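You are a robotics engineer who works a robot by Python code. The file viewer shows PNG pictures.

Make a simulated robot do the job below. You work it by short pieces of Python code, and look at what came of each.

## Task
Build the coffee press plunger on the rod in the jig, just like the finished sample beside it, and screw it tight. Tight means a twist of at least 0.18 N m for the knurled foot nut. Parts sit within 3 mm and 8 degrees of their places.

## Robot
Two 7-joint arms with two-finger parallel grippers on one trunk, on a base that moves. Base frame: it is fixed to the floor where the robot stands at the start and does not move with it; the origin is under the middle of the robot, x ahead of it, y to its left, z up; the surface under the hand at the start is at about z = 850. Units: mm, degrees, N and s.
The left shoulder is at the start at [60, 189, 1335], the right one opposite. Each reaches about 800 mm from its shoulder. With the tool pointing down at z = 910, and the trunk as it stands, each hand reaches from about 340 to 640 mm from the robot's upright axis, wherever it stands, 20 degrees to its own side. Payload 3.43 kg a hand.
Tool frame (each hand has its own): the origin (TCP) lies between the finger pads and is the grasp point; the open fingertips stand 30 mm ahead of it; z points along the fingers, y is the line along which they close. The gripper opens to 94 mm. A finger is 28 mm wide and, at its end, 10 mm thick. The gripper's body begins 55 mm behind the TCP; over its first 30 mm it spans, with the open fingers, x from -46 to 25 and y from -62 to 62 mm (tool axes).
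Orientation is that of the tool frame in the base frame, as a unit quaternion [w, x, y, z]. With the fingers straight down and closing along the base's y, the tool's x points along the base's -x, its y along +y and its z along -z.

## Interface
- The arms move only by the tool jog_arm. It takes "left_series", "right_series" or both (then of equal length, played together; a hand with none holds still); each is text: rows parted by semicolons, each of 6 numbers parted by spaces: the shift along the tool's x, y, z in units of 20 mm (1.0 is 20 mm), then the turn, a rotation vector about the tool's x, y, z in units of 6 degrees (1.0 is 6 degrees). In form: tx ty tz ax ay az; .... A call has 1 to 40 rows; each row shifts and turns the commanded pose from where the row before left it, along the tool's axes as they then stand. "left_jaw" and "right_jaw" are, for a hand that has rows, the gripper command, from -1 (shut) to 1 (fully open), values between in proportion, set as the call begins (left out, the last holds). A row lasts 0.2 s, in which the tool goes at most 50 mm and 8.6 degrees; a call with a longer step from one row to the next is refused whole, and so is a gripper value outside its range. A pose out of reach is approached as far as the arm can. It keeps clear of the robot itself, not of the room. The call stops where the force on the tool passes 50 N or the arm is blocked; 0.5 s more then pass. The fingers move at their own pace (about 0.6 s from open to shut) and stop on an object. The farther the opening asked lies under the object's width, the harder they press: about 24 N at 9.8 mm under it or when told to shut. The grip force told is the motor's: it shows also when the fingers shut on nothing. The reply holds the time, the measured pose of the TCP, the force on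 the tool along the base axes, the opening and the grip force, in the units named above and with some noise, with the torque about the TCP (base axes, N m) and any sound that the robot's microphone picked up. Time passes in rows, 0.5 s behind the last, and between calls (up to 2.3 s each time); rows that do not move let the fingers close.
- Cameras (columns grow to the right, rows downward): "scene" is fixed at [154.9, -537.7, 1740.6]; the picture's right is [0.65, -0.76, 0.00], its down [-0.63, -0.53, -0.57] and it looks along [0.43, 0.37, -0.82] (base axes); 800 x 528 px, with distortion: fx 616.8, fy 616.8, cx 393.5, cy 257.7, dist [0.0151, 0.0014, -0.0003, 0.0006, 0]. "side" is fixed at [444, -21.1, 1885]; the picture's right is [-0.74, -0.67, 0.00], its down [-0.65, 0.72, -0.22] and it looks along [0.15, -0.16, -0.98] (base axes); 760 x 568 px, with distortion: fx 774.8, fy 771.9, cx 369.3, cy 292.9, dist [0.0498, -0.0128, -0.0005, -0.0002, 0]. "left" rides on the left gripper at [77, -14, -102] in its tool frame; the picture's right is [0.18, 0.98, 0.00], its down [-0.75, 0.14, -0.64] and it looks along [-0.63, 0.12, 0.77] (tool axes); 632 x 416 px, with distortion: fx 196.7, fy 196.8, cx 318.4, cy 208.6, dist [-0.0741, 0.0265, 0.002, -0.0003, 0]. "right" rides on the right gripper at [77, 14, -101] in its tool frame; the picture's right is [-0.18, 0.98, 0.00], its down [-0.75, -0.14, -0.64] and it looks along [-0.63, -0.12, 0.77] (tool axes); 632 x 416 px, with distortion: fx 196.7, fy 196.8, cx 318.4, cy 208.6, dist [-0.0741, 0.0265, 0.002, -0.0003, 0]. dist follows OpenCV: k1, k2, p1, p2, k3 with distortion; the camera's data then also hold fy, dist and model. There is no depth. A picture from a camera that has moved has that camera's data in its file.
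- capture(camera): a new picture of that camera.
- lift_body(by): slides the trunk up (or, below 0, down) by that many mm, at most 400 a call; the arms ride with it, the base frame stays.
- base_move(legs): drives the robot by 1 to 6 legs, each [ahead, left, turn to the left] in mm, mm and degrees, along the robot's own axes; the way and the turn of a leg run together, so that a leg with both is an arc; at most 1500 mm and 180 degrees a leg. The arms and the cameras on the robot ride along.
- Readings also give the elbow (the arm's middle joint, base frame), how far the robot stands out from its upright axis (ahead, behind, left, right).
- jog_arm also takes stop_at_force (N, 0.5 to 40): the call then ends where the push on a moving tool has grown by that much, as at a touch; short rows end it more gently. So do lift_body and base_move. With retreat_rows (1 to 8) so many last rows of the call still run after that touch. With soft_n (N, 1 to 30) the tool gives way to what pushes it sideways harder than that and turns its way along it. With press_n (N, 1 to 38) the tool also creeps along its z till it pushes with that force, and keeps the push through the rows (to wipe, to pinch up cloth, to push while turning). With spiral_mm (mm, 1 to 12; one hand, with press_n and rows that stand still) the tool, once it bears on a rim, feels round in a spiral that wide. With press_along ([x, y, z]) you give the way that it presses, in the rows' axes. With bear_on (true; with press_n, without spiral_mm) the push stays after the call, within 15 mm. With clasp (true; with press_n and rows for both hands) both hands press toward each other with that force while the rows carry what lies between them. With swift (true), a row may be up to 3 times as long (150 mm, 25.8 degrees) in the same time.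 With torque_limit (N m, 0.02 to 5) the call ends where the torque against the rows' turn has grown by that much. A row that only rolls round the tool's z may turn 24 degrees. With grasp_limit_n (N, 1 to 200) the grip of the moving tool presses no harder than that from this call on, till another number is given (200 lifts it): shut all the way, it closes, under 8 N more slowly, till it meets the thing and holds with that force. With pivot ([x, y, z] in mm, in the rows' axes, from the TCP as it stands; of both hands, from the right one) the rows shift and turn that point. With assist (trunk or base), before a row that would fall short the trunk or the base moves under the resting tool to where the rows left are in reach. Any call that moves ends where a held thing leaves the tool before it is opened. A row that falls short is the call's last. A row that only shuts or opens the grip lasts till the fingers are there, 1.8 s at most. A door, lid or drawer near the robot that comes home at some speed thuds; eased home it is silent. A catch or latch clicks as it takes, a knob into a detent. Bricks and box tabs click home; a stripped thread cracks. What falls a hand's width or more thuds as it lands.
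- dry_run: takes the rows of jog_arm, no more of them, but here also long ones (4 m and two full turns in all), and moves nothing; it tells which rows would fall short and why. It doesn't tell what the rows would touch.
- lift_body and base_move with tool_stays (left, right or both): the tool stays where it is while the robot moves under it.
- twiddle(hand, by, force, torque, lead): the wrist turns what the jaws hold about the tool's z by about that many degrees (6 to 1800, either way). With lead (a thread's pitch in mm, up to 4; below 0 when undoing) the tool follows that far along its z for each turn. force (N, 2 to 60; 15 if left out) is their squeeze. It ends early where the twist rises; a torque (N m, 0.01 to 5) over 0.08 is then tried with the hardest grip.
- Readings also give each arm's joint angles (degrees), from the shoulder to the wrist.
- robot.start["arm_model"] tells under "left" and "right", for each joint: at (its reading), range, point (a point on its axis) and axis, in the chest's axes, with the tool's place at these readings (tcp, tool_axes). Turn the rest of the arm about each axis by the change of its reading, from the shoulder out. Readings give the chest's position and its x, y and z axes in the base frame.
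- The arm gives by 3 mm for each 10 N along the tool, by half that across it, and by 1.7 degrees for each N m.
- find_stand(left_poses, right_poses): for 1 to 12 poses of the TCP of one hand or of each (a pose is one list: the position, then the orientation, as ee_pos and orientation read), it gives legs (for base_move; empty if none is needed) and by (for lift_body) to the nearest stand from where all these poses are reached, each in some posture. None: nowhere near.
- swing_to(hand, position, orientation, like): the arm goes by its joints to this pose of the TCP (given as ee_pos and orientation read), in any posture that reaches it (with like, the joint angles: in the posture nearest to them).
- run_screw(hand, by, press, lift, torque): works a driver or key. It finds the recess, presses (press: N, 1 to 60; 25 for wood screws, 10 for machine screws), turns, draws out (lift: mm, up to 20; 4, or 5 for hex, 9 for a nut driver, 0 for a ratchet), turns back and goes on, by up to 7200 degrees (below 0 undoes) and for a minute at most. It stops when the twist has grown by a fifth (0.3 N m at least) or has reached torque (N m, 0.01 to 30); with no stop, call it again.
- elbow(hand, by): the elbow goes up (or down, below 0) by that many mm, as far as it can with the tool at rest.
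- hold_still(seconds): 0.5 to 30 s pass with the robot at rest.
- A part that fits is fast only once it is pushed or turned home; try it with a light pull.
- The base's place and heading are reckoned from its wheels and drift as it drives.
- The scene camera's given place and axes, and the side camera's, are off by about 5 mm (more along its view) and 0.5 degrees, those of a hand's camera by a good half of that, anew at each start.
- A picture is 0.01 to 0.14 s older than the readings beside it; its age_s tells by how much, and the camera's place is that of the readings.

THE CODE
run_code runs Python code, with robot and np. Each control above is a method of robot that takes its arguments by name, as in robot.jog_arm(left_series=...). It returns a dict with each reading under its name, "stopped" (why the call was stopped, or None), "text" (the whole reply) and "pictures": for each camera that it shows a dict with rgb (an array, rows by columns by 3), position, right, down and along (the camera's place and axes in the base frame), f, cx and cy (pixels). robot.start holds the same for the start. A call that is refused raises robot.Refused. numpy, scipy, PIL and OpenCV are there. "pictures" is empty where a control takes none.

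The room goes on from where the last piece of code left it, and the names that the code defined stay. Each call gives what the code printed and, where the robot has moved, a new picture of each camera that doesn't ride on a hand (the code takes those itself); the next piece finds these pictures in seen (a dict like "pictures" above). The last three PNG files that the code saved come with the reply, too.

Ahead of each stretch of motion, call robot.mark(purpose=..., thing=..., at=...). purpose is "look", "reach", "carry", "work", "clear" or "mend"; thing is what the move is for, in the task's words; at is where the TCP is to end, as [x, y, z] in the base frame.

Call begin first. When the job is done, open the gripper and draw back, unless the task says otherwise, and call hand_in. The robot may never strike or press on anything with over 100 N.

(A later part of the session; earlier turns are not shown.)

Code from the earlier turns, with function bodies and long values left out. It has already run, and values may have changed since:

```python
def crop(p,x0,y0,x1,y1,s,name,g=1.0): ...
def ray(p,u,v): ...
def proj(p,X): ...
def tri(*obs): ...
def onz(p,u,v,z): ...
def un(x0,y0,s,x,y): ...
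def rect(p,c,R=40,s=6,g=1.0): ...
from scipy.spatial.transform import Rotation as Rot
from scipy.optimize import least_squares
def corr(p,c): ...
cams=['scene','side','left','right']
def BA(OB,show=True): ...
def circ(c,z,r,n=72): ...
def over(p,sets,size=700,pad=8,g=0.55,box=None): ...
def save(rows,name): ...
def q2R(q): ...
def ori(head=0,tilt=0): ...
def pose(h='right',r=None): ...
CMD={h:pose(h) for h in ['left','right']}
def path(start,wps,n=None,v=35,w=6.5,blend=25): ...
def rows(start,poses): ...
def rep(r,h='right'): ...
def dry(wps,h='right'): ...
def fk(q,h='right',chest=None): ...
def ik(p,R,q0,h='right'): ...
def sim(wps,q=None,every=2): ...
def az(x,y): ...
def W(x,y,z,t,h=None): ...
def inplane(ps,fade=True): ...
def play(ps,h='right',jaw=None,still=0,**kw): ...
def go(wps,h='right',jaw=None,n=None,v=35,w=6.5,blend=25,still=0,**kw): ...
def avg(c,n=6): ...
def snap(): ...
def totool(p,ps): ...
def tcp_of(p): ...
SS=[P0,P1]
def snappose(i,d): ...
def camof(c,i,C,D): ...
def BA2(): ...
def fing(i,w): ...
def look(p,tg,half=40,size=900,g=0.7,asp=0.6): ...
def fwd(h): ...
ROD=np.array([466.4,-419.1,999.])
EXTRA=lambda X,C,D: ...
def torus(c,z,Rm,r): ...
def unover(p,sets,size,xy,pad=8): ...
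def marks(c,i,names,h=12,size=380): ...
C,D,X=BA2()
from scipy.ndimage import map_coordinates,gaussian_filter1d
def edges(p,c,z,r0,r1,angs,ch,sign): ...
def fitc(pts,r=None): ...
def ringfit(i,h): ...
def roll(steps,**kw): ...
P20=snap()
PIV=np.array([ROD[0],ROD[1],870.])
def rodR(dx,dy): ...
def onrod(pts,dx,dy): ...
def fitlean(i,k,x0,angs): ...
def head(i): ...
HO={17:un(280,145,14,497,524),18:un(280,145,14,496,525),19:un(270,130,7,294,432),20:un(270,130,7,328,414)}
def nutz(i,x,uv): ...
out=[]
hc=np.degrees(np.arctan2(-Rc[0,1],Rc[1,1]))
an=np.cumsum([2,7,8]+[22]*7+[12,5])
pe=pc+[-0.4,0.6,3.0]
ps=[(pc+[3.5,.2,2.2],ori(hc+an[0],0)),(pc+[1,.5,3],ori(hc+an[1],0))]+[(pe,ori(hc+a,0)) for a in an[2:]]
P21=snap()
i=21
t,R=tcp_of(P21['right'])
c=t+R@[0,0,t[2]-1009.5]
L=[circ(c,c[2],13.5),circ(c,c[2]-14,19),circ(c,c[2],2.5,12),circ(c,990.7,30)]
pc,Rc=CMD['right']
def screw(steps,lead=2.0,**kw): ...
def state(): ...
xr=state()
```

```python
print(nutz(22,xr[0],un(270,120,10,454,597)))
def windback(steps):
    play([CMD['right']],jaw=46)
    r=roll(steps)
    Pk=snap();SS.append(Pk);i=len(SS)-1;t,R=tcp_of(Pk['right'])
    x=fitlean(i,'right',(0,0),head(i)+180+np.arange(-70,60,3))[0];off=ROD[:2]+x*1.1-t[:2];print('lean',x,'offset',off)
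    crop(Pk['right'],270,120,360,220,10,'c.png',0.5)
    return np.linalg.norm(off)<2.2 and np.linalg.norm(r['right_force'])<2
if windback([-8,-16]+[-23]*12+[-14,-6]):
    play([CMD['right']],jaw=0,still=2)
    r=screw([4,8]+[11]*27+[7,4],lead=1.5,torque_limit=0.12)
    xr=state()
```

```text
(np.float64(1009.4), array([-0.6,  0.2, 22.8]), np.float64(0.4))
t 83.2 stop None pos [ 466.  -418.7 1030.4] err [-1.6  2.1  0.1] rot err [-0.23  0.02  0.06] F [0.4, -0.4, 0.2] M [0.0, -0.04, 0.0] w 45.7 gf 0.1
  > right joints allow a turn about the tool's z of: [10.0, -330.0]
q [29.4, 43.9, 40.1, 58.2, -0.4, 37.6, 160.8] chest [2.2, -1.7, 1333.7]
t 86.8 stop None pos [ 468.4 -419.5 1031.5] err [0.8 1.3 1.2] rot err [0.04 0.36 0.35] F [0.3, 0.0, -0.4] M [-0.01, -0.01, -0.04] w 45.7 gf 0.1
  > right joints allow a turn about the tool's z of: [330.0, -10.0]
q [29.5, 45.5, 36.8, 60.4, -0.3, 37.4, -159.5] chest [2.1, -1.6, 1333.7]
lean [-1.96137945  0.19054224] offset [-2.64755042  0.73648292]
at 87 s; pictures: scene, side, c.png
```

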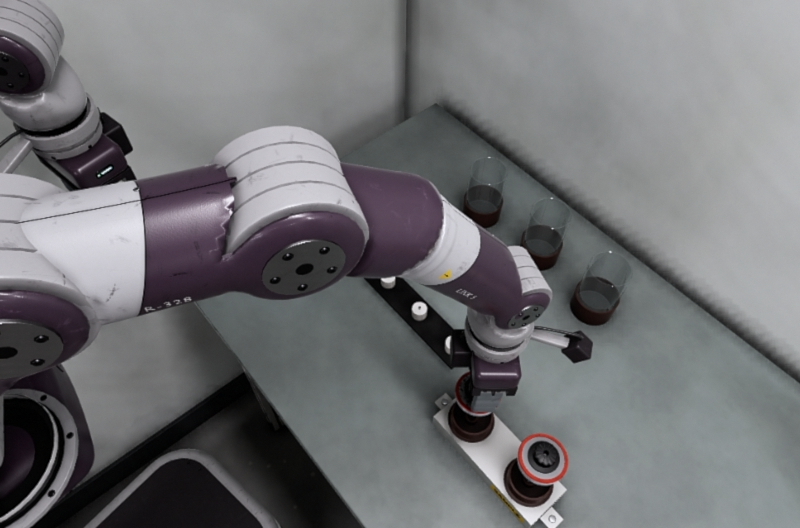

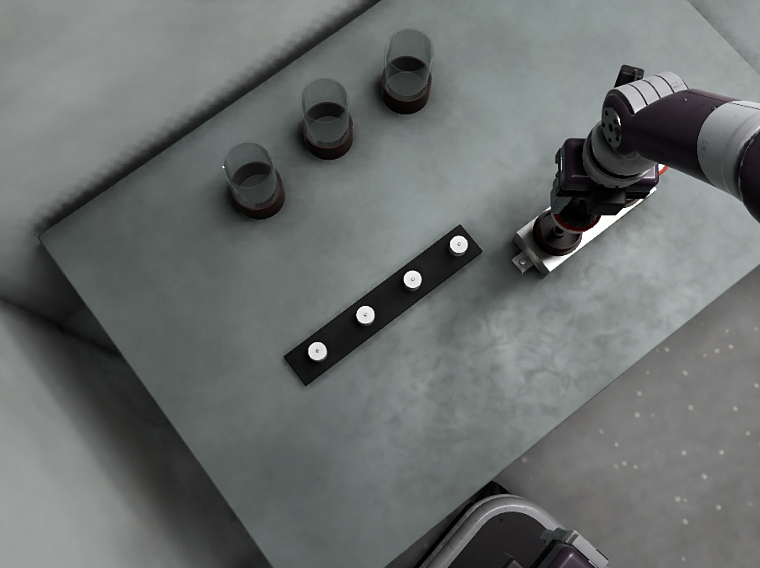

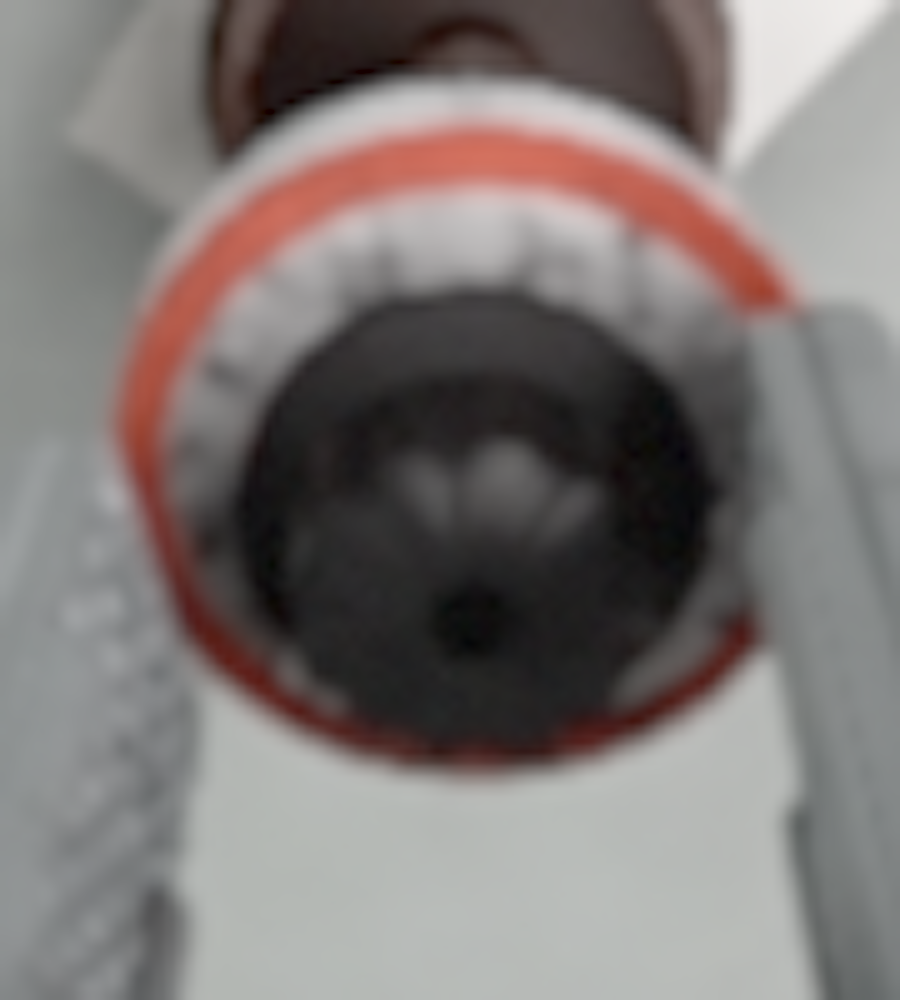

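```python
print(fitlean(23,'scene',(0,0),np.arange(0,360,4)),nutz(23,(-1.96,.19),un(270,120,10,472,622)))
pc,Rc=CMD['right']
play([(pc+[-2.1,0.6,0],Rc)],jaw=0,still=3)
r=screw([4,8]+[11]*27+[7,4],lead=1.5,torque_limit=0.12)
xr=state()
```

```text
(array([-0.31433431, -1.06118747]), 34) (np.float64(1009.6), array([-2.2,  1.5, 21.5]), np.float64(0.8))
t 87.6 stop None pos [ 463.2 -419.5 1031.3] err [-2.3  0.7  1. ] rot err [ 0.21 -0.1   0.09] F [-0.3, 0.4, -0.2] M [-0.04, 0.09, -0.01] w 25.2 gf 24.2
  > right joints allow a turn about the tool's z of: [330.0, -10.0]
q [29.7, 44.7, 37.5, 61.2, 0.3, 36.5, -159.9] chest [2.1, -1.7, 1333.7]
t 94.5 stop None pos [ 466.2 -419.  1031.2] err [0.7 1.2 2.2] rot err [-0.24 -0.09  0.17] F [0.4, -1.4, -0.3] M [-0.2, -0.08, 0.0] w 24.6 gf 24.7
  > right joints allow a turn about the tool's z of: [10.0, -330.0]
q [29.5, 44.4, 37.8, 61.1, -0.2, 36.3, 160.6] chest [2.6, -3.6, 1332.7]
24 [ 465.92723248 -419.41303888 1030.34764921] 170.20730412871623
(array([-1.0773835 ,  0.01774051]), 44) (array([0.82265615, 0.68621987]), 47) (array([-0.25291328, -0.32760458]), 55)
at 95 s; pictures: scene, side, a.png, b.png
```

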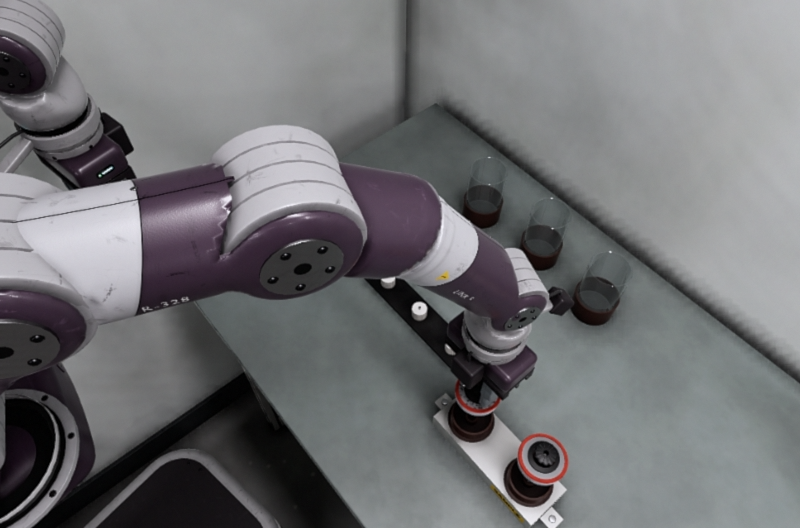

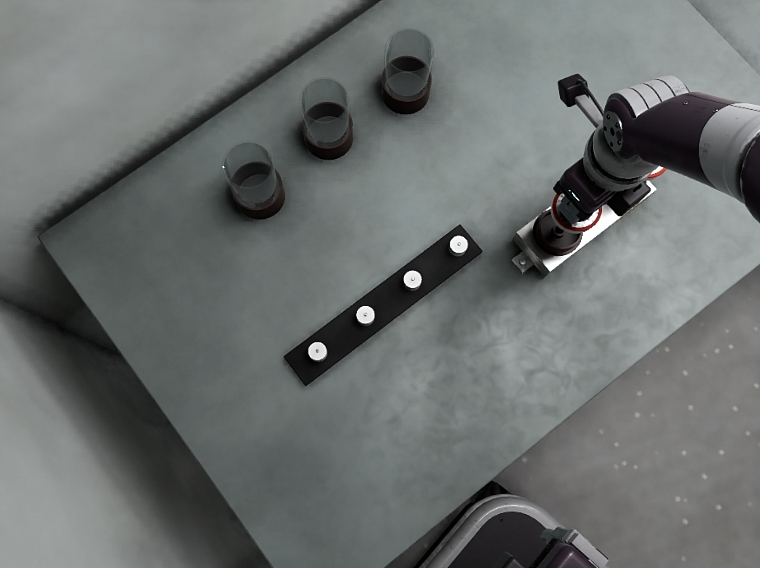

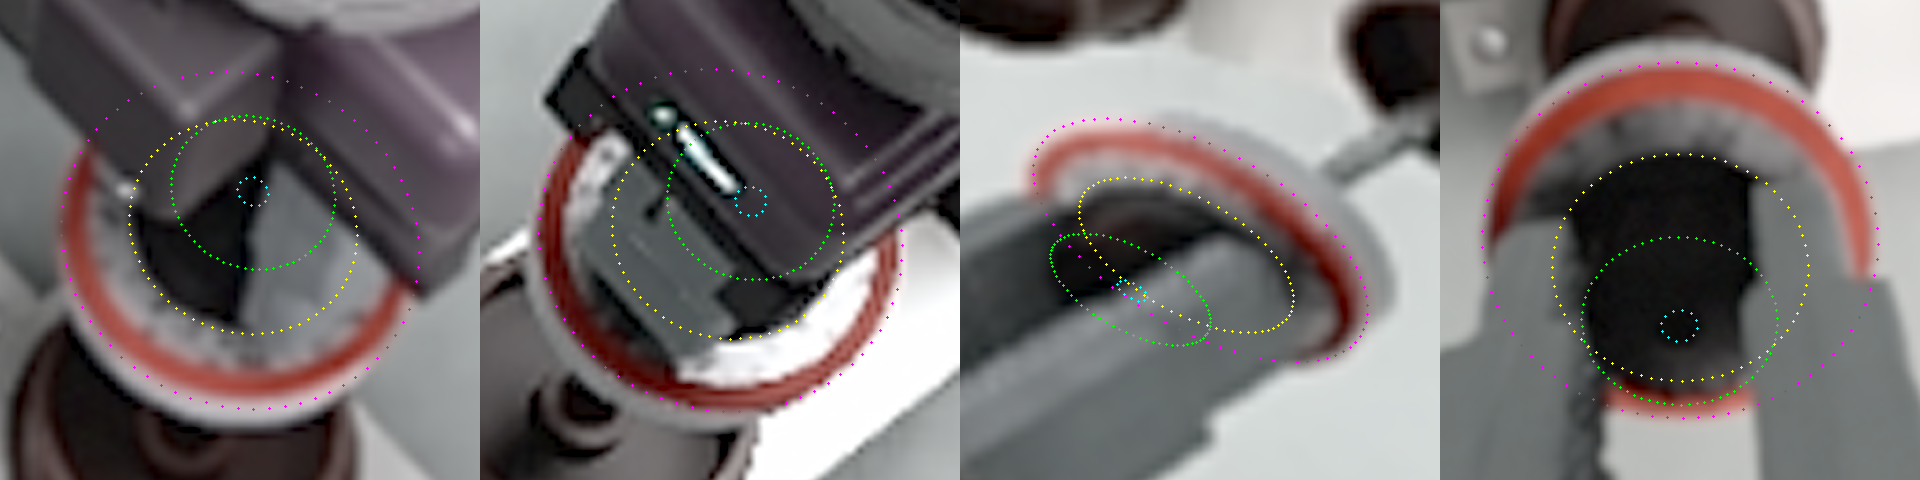

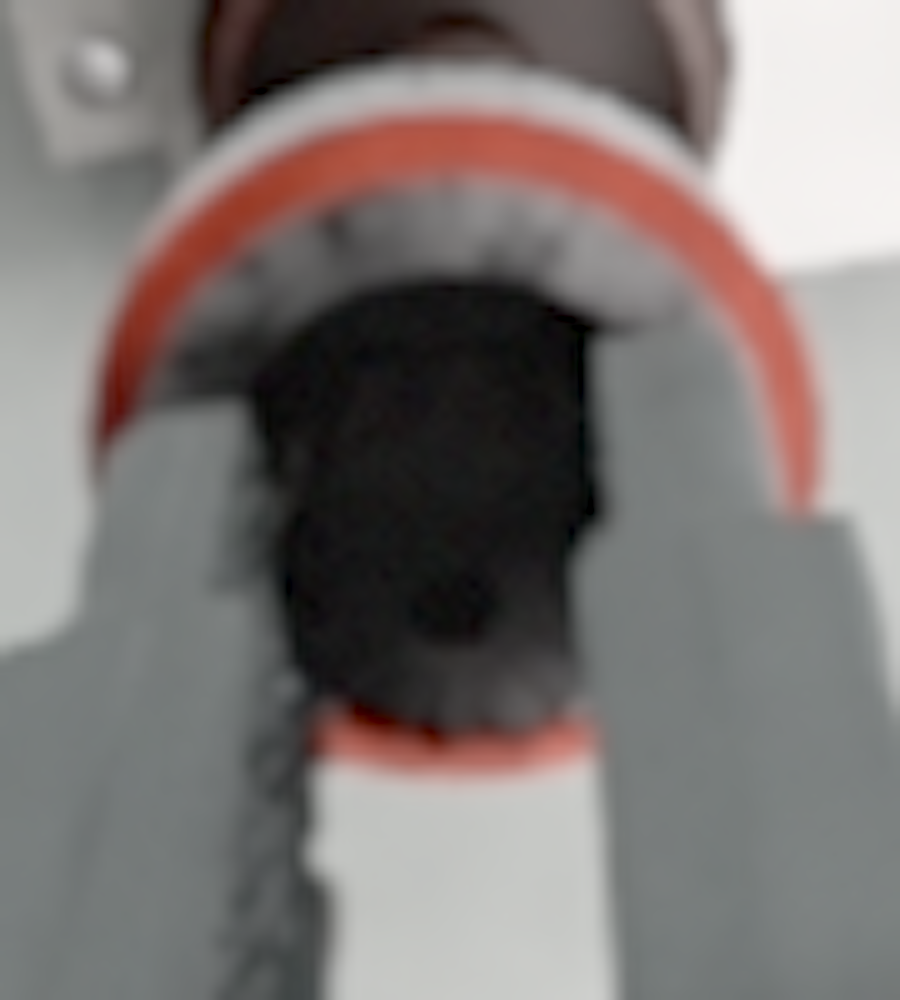

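```python
def gap(i,k,angs,x=(0,0)):
    p=camof(k,i,C,D);f=p['f32'];rs=np.arange(14,33,.05);o=[]
    for a in np.radians(angs):
        uv=proj(p,onrod(np.stack([ROD[0]+rs*np.cos(a),ROD[1]+rs*np.sin(a),np.full(len(rs),992.)],1),*x))
        o.append([map_coordinates(f[...,c],[uv[:,1],uv[:,0]],order=3) for c in range(3)])
    o=np.mean(o,0);dg=gaussian_filter1d(o[1],12,order=1)
    a=rs[np.argmax(dg*(rs<23))];b=rs[np.argmin(dg*(rs>22)*(rs<29))]
    return round(a,2),round(b,2),round(b-a,2)
for i in (17,18,21,22,23,24):
    print(i,'scene',gap(i,'scene',np.arange(165,200,5)),'right',gap(i,'right',head(i)+170+np.arange(-20,21,5)),'left',gap(i,'left',np.arange(160,185,5)))
save([[look(camof('left',i,C,D),[466,-419,995],40,600,.6,.8) for i in (18,22,24)],[look(camof('scene',i,C,D),[466,-419,995],40,600,.6,.9) for i in (18,22,24)]],'a.png')
```

```text
17 scene (np.float64(22.5), np.float64(25.65), np.float64(3.15)) right (np.float64(17.7), np.float64(25.95), np.float64(8.25)) left (np.float64(14.95), np.float64(23.5), np.float64(8.55))
18 scene (np.float64(17.05), np.float64(25.75), np.float64(8.7)) right (np.float64(18.45), np.float64(26.5), np.float64(8.05)) left (np.float64(15.05), np.float64(24.1), np.float64(9.05))
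21 scene (np.float64(17.45), np.float64(25.4), np.float64(7.95)) right (np.float64(18.2), np.float64(26.15), np.float64(7.95)) left (np.float64(15.0), np.float64(23.55), np.float64(8.55))
22 scene (np.float64(16.5), np.float64(24.3), np.float64(7.8)) right (np.float64(18.65), np.float64(26.65), np.float64(8.0)) left (np.float64(15.05), np.float64(22.15), np.float64(7.1))
23 scene (np.float64(22.2), np.float64(26.3), np.float64(4.1)) right (np.float64(17.7), np.float64(25.0), np.float64(7.3)) left (np.float64(15.25), np.float64(23.75), np.float64(8.5))
24 scene (np.float64(18.0), np.float64(25.3), np.float64(7.3)) right (np.float64(18.1), np.float64(25.5), np.float64(7.4)) left (np.float64(15.2), np.float64(23.25), np.float64(8.05))
at 95 s; pictures: a.png
```

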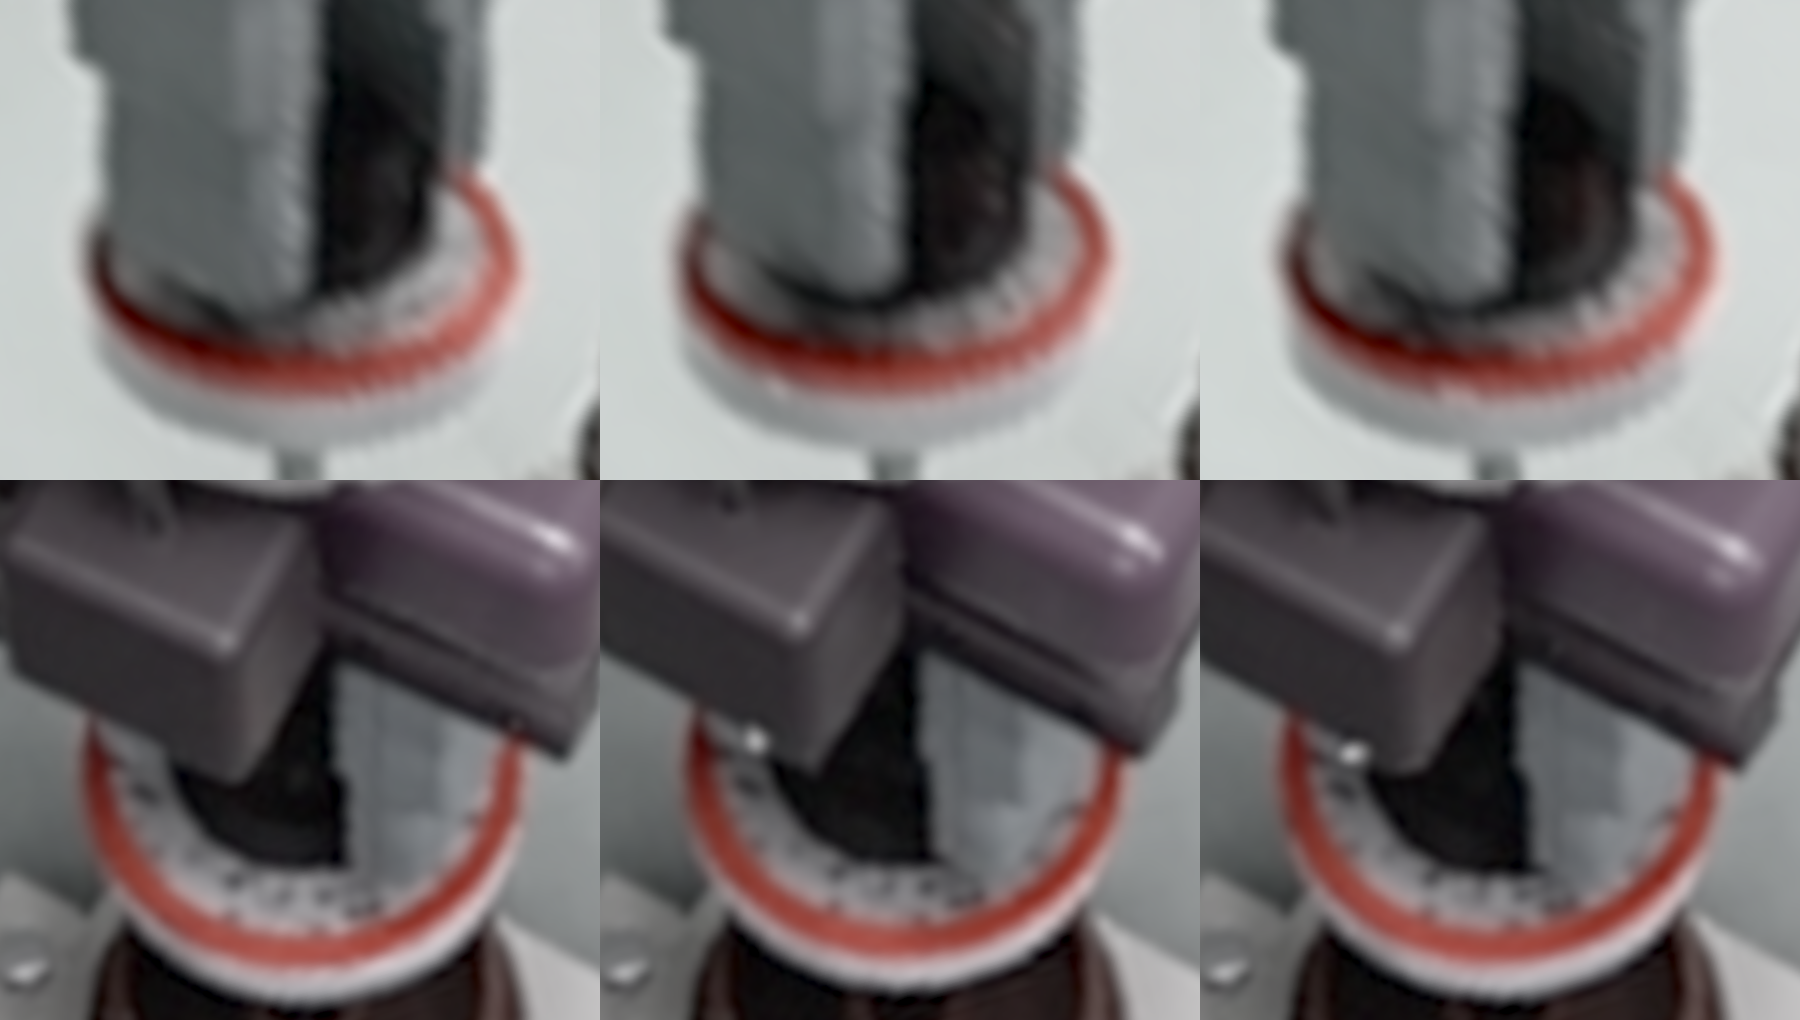

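```python
def windback(steps):
    play([CMD['right']],jaw=46)
    r=roll(steps)
    Pk=snap();SS.append(Pk);i=len(SS)-1;t,R=tcp_of(Pk['right'])
    x=fitlean(i,'right',(0,0),head(i)+180+np.arange(-70,60,3))[0];off=ROD[:2]+x*1.1-t[:2]+0.6*R[:2,0];print('lean',x,'offset',off)
    crop(Pk['right'],270,120,360,220,10,'c.png',0.5)
    return (np.linalg.norm(off)<3 and np.linalg.norm(r['right_force'])<2),off
ok,off=windback([-8,-16]+[-23]*12+[-14,-6])
if ok:
    pc,Rc=CMD['right']
    play([(pc+np.r_[off*.8,0],Rc)],jaw=0,still=3)
    r=screw([4,7]+[9]*33+[7,4],lead=1.0,torque_limit=0.12)
    xr=state()
```

```text
t 95.1 stop None pos [ 463.7 -418.7 1032.4] err [-1.8  1.5  3.4] rot err [-0.24 -0.09  0.17] F [-0.1, -0.4, 0.5] M [0.02, 0.04, 0.0] w 45.7 gf 0.0
  > right joints allow a turn about the tool's z of: [10.0, -330.0]
q [29.6, 44.3, 37.8, 61.2, -0.2, 36.3, 160.4] chest [3.3, -1.5, 1333.1]
t 98.7 stop None pos [ 465.4 -419.2 1031.4] err [-0.1  1.   2.4] rot err [-0.01  0.26  0.35] F [-0.2, -1.0, 0.3] M [0.0, -0.01, 0.02] w 45.7 gf 0.0
  > right joints allow a turn about the tool's z of: [330.0, -10.0]
q [29.5, 44.8, 37.7, 60.5, -0.2, 37.2, -159.6] chest [3.4, -1.6, 1333.4]
lean [-0.97940736 -0.15455458] offset [ 0.52932653 -0.49994783]
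t 99.9 stop None pos [ 465.2 -419.7 1031.5] err [-0.7  0.9  2.5] rot err [-0.06  0.15  0.25] F [0.0, 0.2, 0.0] M [0.01, 0.02, 0.02] w 25.4 gf 23.9
  > right joints allow a turn about the tool's z of: [330.0, -10.0]
q [29.5, 44.6, 37.8, 60.7, -0.4, 36.9, -159.4] chest [3.6, -1.8, 1333.4]
t 107.7 stop None pos [ 465.6 -419.7 1031. ] err [-0.3  0.9  2.9] rot err [0.01 0.11 0.1 ] F [-1.0, -0.2, -0.3] M [0.06, 0.02, 0.04] w 24.6 gf 23.7
  > right joints allow a turn about the tool's z of: [10.0, -330.0]
q [29.5, 44.7, 37.9, 60.4, -0.1, 36.9, 159.5] chest [1.6, -2.2, 1333.2]
26 [ 466.88714506 -419.63168822 1031.82766955] 171.09554008622976
(array([-0.09692478,  0.15699194]), 44) (array([0.9973818 , 0.61691722]), 47) (array([ 0.20306302, -0.45658642]), 55)
at 108 s; pictures: scene, side, c.png, a.png, b.png
```

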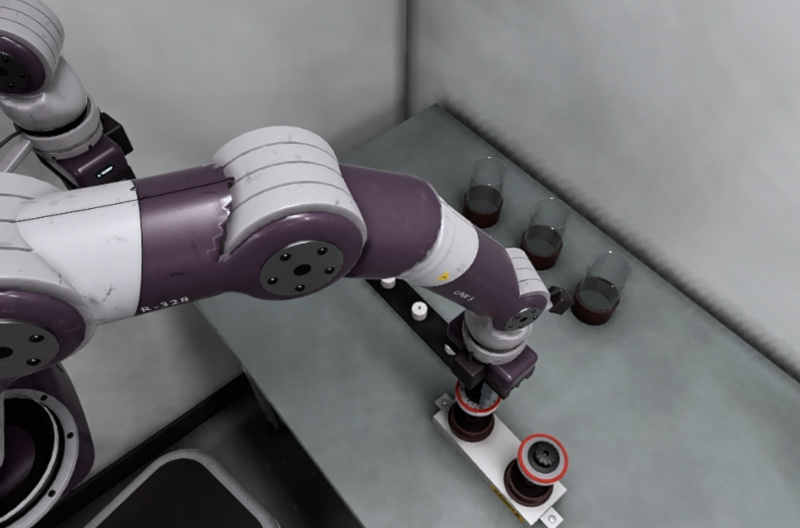

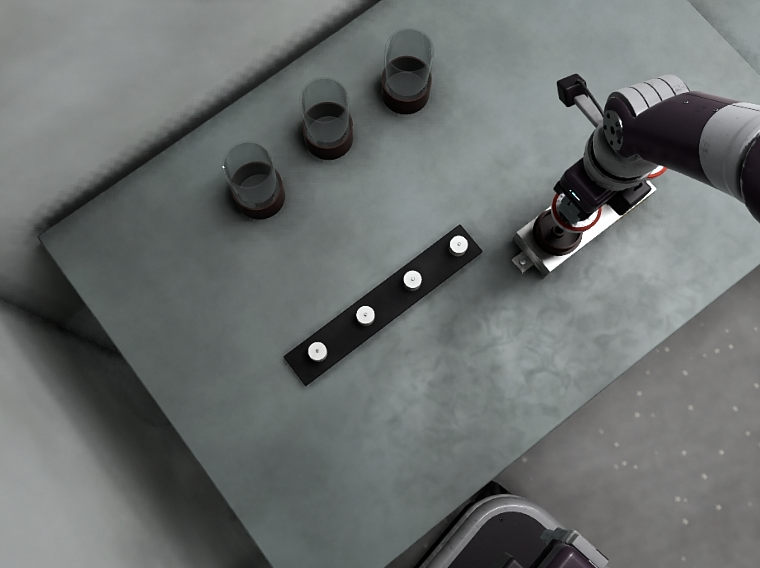

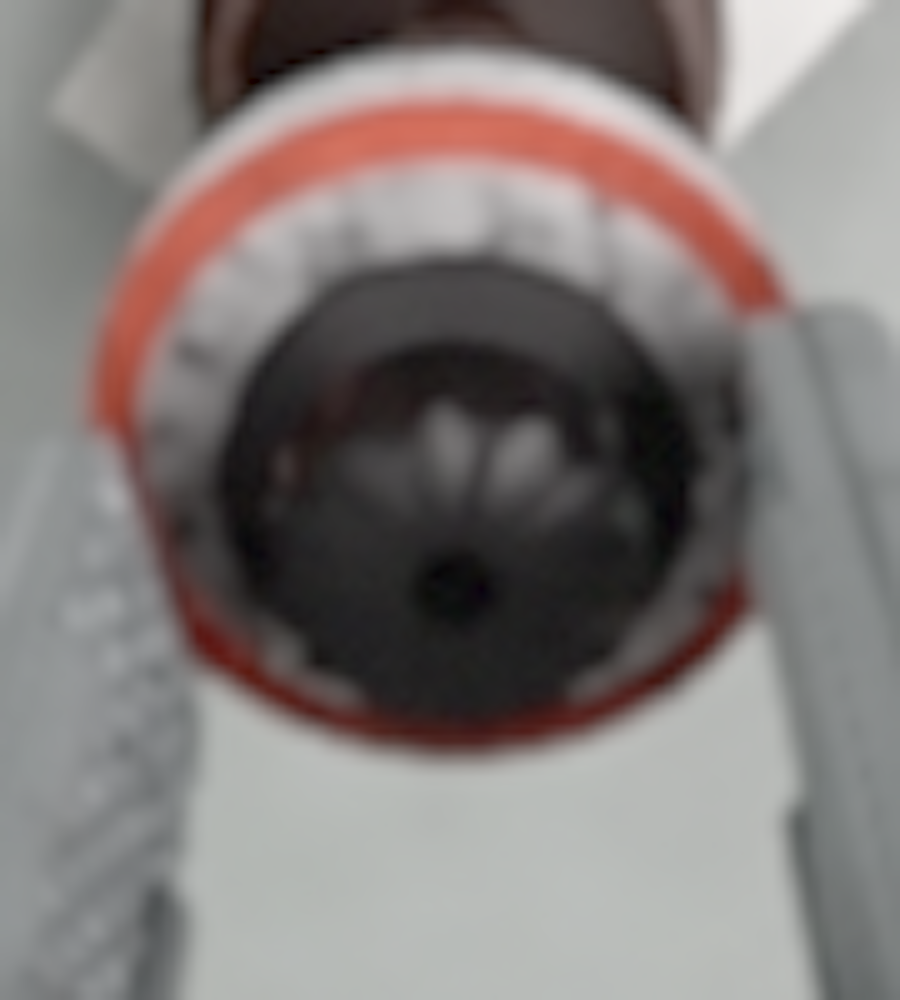

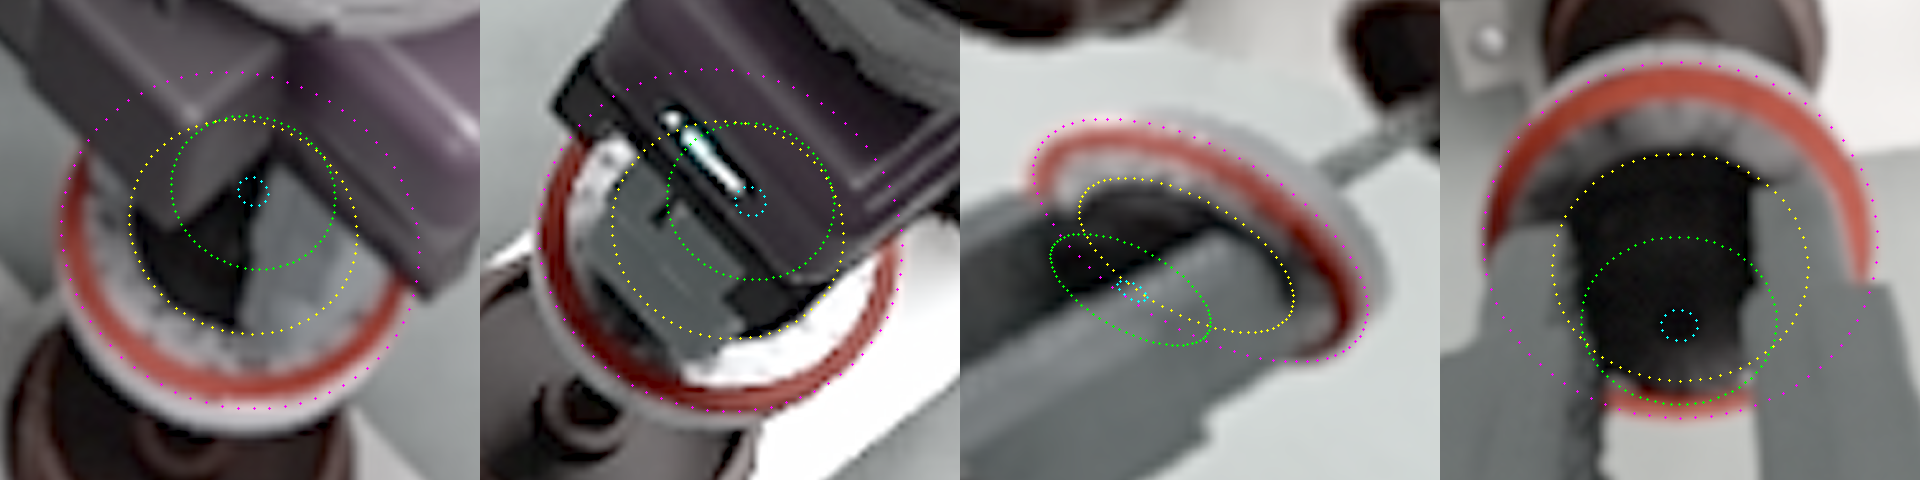

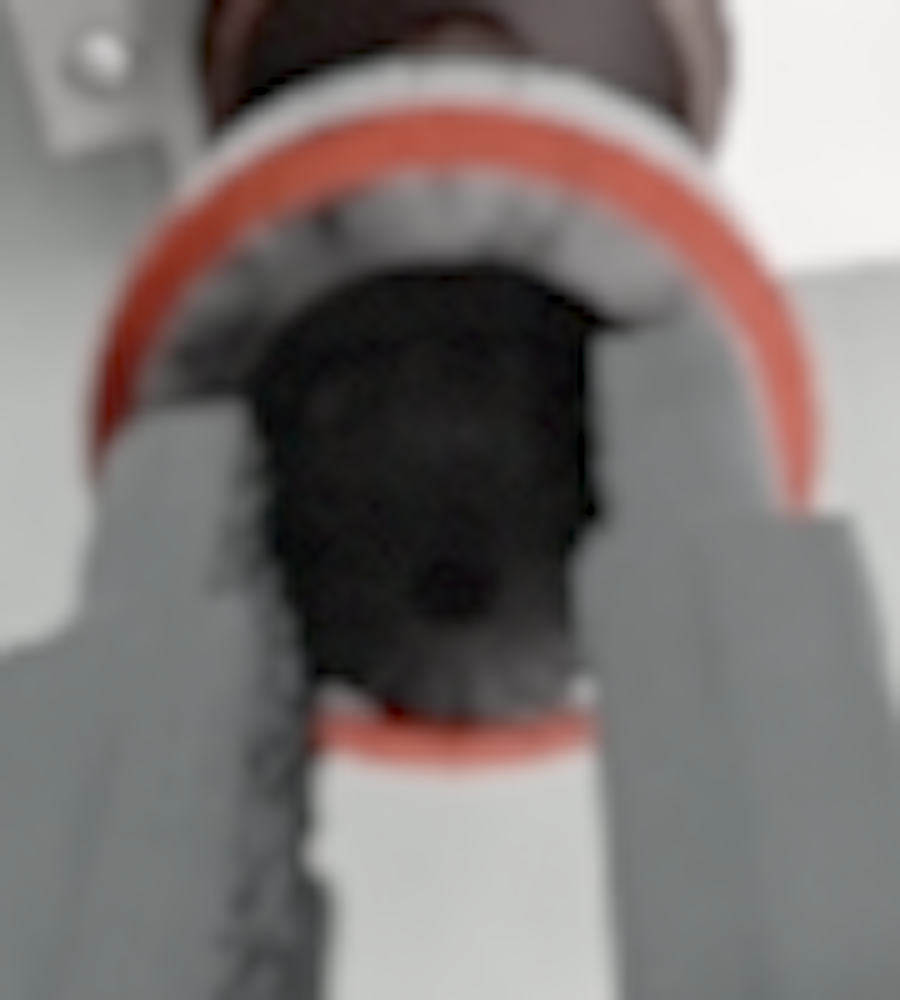

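```python
for i in (22,23,24,25,26):
    print(i,'scene',gap(i,'scene',np.arange(165,200,5)),'right',gap(i,'right',head(i)+170+np.arange(-20,21,5)),'left',gap(i,'left',np.arange(160,185,5)))
_R=ROD.copy();ROD[:2]=X['snut'][:2]
print('sample scene',gap(26,'scene',np.arange(145,180,5)),'left',gap(26,'left',np.arange(153,178,5)))
ROD[:]=_R
save([[look(camof('left',26,C,D),c,40,700,.6,.8) for c in ([466,-419,995],[447,-528,995])],[look(camof('scene',26,C,D),c,40,700,.6,.9) for c in ([466,-419,995],[447,-528,995])]],'a.png')
```

```text
22 scene (np.float64(16.5), np.float64(24.3), np.float64(7.8)) right (np.float64(18.65), np.float64(26.65), np.float64(8.0)) left (np.float64(15.05), np.float64(22.15), np.float64(7.1))
23 scene (np.float64(22.2), np.float64(26.3), np.float64(4.1)) right (np.float64(17.7), np.float64(25.0), np.float64(7.3)) left (np.float64(15.25), np.float64(23.75), np.float64(8.5))
24 scene (np.float64(18.0), np.float64(25.3), np.float64(7.3)) right (np.float64(18.1), np.float64(25.5), np.float64(7.4)) left (np.float64(15.2), np.float64(23.25), np.float64(8.05))
25 scene (np.float64(21.75), np.float64(25.7), np.float64(3.95)) right (np.float64(19.0), np.float64(25.8), np.float64(6.8)) left (np.float64(16.45), np.float64(23.3), np.float64(6.85))
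26 scene (np.float64(17.6), np.float64(25.0), np.float64(7.4)) right (np.float64(19.6), np.float64(26.25), np.float64(6.65)) left (np.float64(15.15), np.float64(22.6), np.float64(7.45))
sample scene (np.float64(18.6), np.float64(25.25), np.float64(6.65)) left (np.float64(16.25), np.float64(23.9), np.float64(7.65))
at 108 s; pictures: a.png
```

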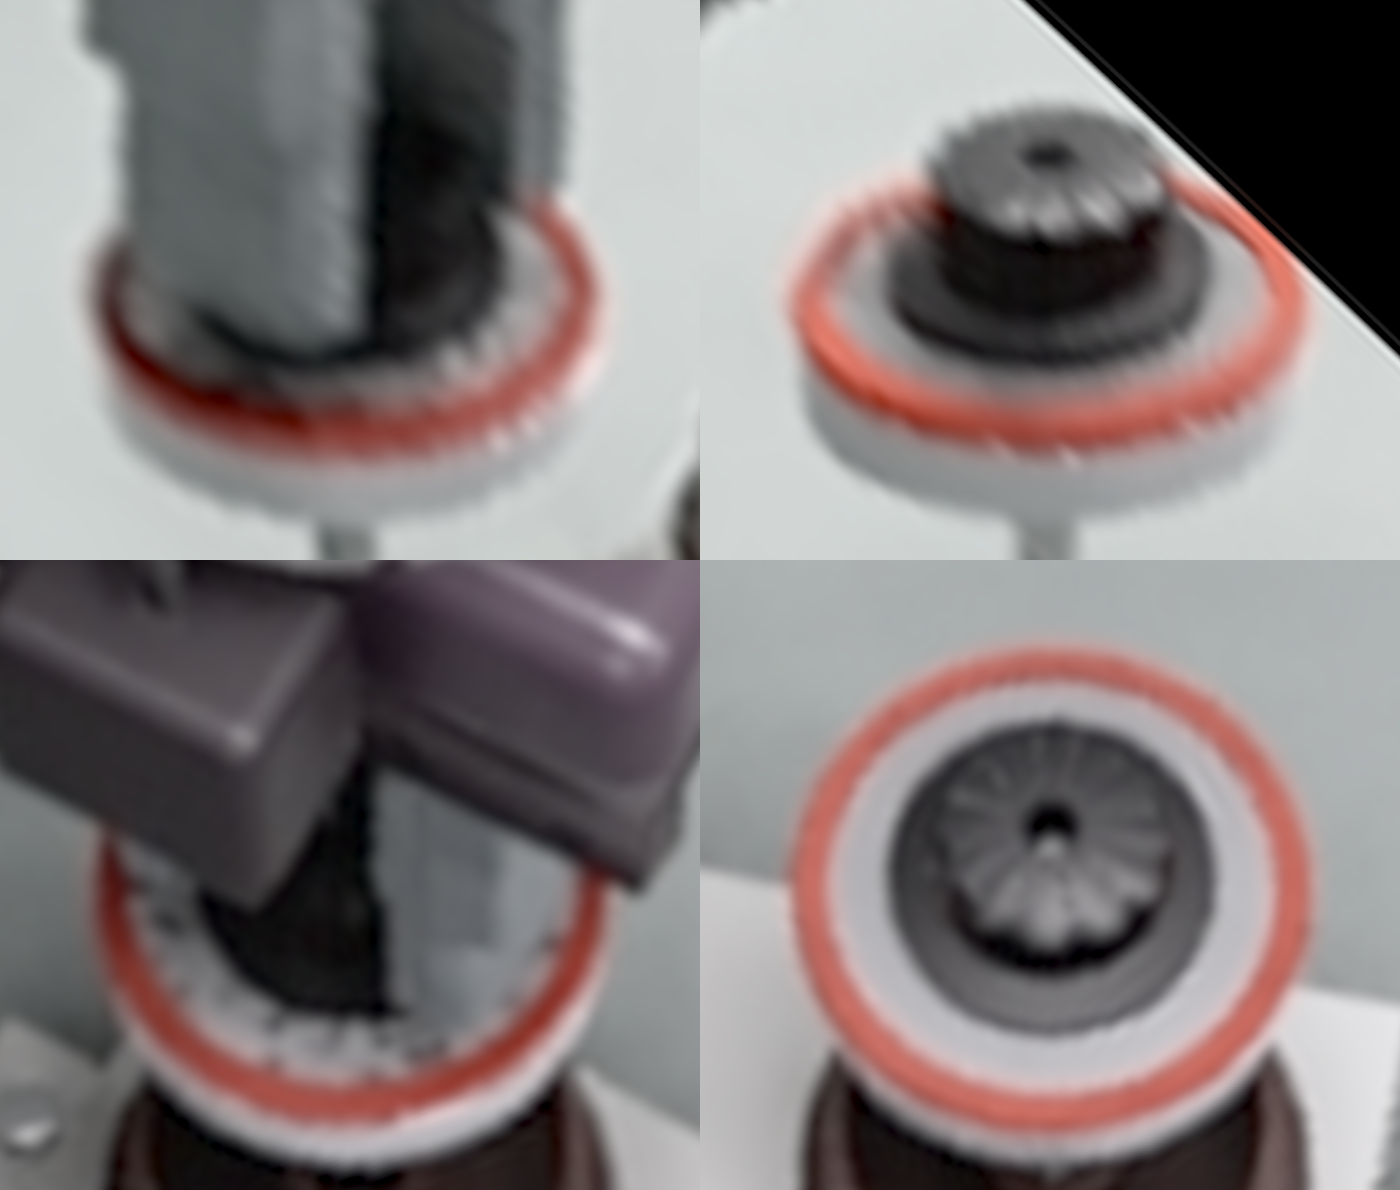

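```python
ok,off=windback([-8,-16]+[-23]*11+[-14,-6])
if ok:
    pc,Rc=CMD['right']
    play([(pc+np.r_[off*.8,-1.8],Rc)],jaw=0,still=3)
    r=screw([3,6]+[8]*35+[5,3],lead=1.0,torque_limit=0.12)
    xr=state();i=len(SS)-1
    print(i,'scene',gap(i,'scene',np.arange(165,200,5)),'right',gap(i,'right',head(i)+170+np.arange(-20,21,5)))
```

```text
t 108.6 stop None pos [ 463.6 -420.9 1032.3] err [-2.3 -0.3  4.2] rot err [0.13 0.22 0.1 ] F [0.2, -0.2, 0.0] M [-0.01, 0.0, 0.02] w 45.7 gf 0.1
  > right joints allow a turn about the tool's z of: [10.0, -330.0]
q [29.6, 44.8, 37.8, 60.3, 0.0, 37.2, 159.4] chest [1.5, -2.0, 1333.2]
t 112.1 stop None pos [ 464.2 -419.1 1031.2] err [-1.7  1.5  3.1] rot err [0.   0.   0.28] F [0.7, 1.1, 0.1] M [0.0, 0.03, -0.03] w 45.7 gf 0.1
  > right joints allow a turn about the tool's z of: [310.0, -30.0]
q [29.5, 44.4, 38.3, 60.4, -0.2, 36.9, -137.5] chest [1.3, -1.9, 1332.8]
lean [-0.41099853  0.00982576] offset [ 1.09490744 -0.75393199]
t 113.0 stop None pos [ 467.1 -419.8 1030.2] err [0.3 1.4 3.9] rot err [-0.09  0.07  0.28] F [-1.1, 0.0, 1.0] M [0.02, 0.06, 0.03] w 26.3 gf 23.8
  > right joints allow a turn about the tool's z of: [310.0, -30.0]
q [29.5, 45.1, 37.9, 59.8, -0.3, 37.3, -137.4] chest [1.3, -1.9, 1332.9]
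t 117.0 stop stopped in row 18 (right hand): the torque grew by the amount asked; the commanded pose is now the measured one pos [ 466.1 -419.7 1029.6] err [-0.7  1.5  4.1] rot err [ 3.4000e-01 -3.0000e-02  1.7132e+02] F [-0.6, -0.4, 0.9] M [0.06, 0.02, -0.12] w 26.3 gf 24.0
  > right joints allow a turn about the tool's z of: [180.0, -160.0]
  > stopped in row 18 (right hand): the torque grew by the amount asked; the commanded pose is now the measured one
q [29.5, 45.9, 36.7, 60.3, -0.2, 37.4, -11.7] chest [1.3, -1.9, 1332.9]
28 [ 468.24917431 -420.7831364  1029.2947146 ] -17.60267707020551
(array([ 2.00352423, -2.10676505]), 44) (array([ 2.18631956, -0.7101395 ]), 45) (array([ 1.33790019, -1.21923884]), 59)
28 scene (np.float64(17.4), np.float64(23.7), np.float64(6.3)) right (np.float64(16.7), np.float64(23.4), np.float64(6.7))
at 117 s; pictures: scene, side, c.png, a.png, b.png
```

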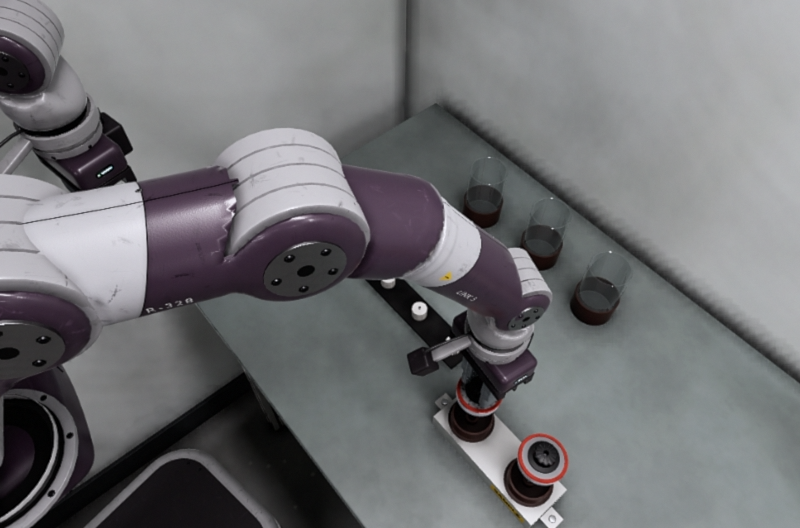

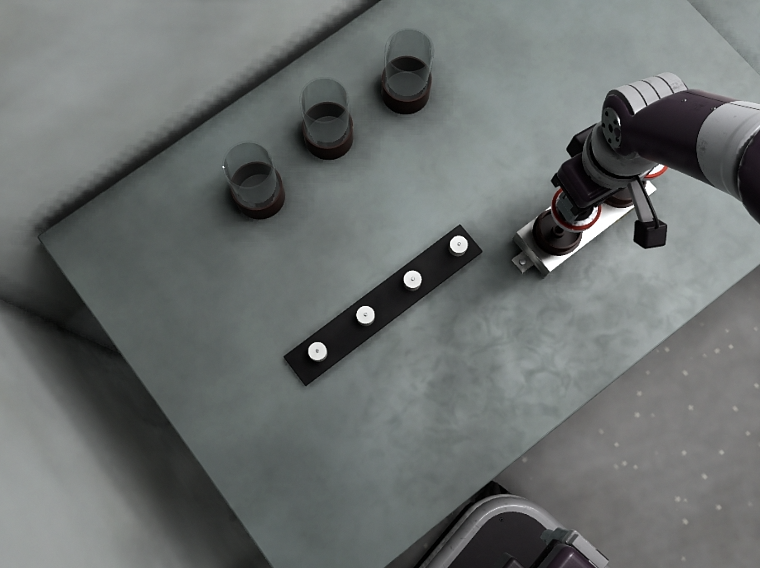

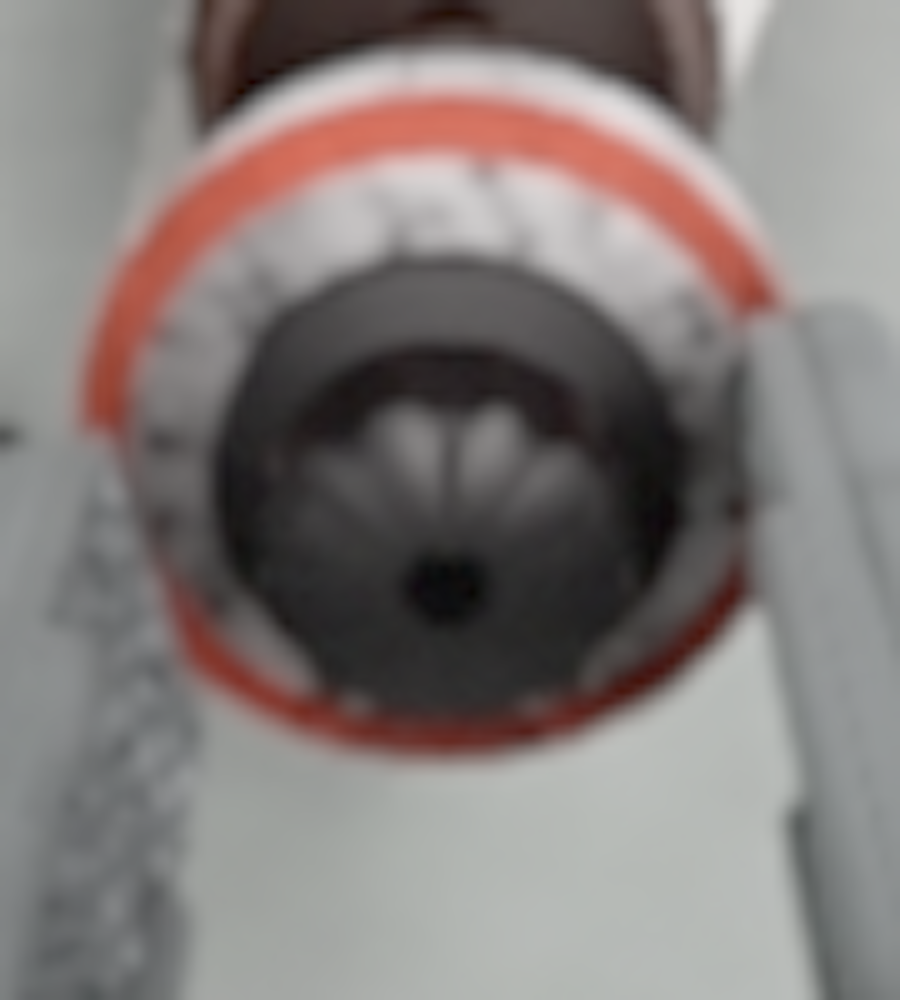

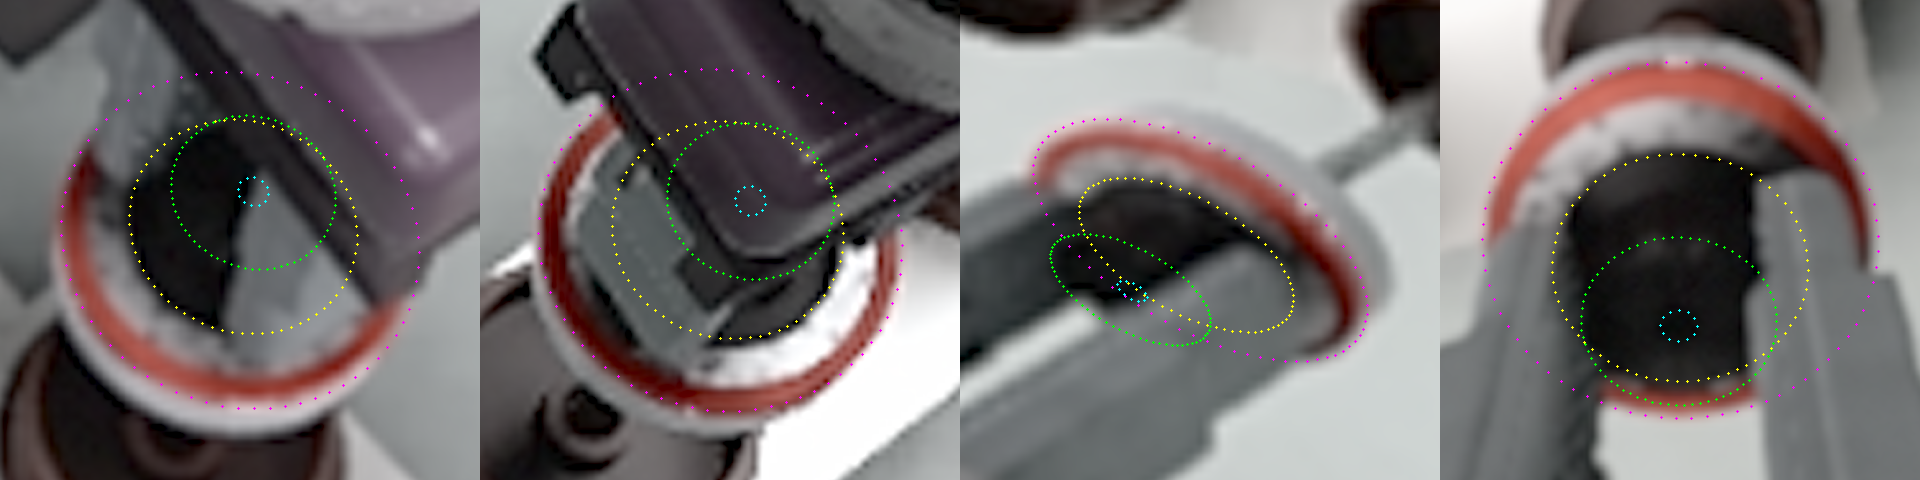

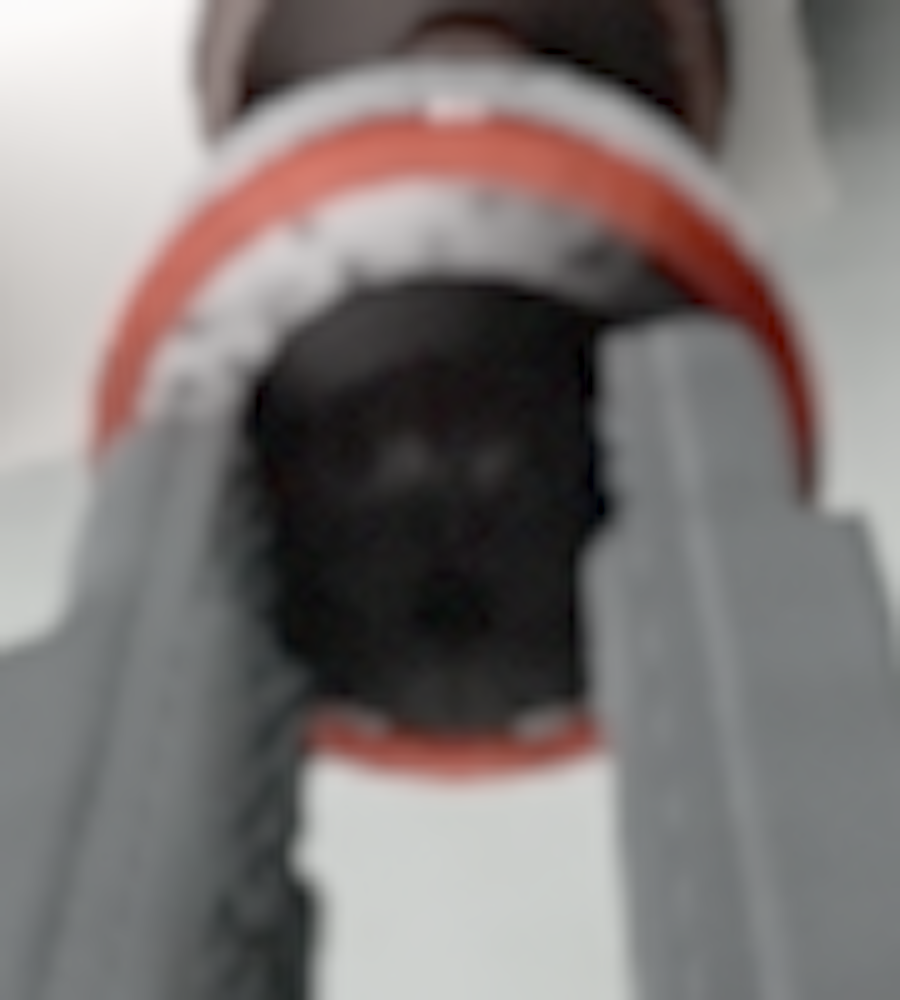

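```python
r=roll([1,1.5,1.5,1],torque_limit=0.25,still=2)
print(np.degrees(np.arctan2(-pose()[1][0,1],pose()[1][1,1])))
```

```text
t 118.7 stop None pos [ 465.6 -419.5 1029.5] err [-0.5  0.2 -0.1] rot err [-0.01 -0.11  0.71] F [-0.6, 1.2, 0.9] M [0.01, 0.02, 0.16] w 26.3 gf 24.2
  > right joints allow a turn about the tool's z of: [180.0, -160.0]
q [29.6, 45.8, 36.7, 60.4, -0.1, 37.2, -7.4] chest [1.1, -1.7, 1332.8]
-22.01330688895287
at 119 s; pictures: scene, side
```

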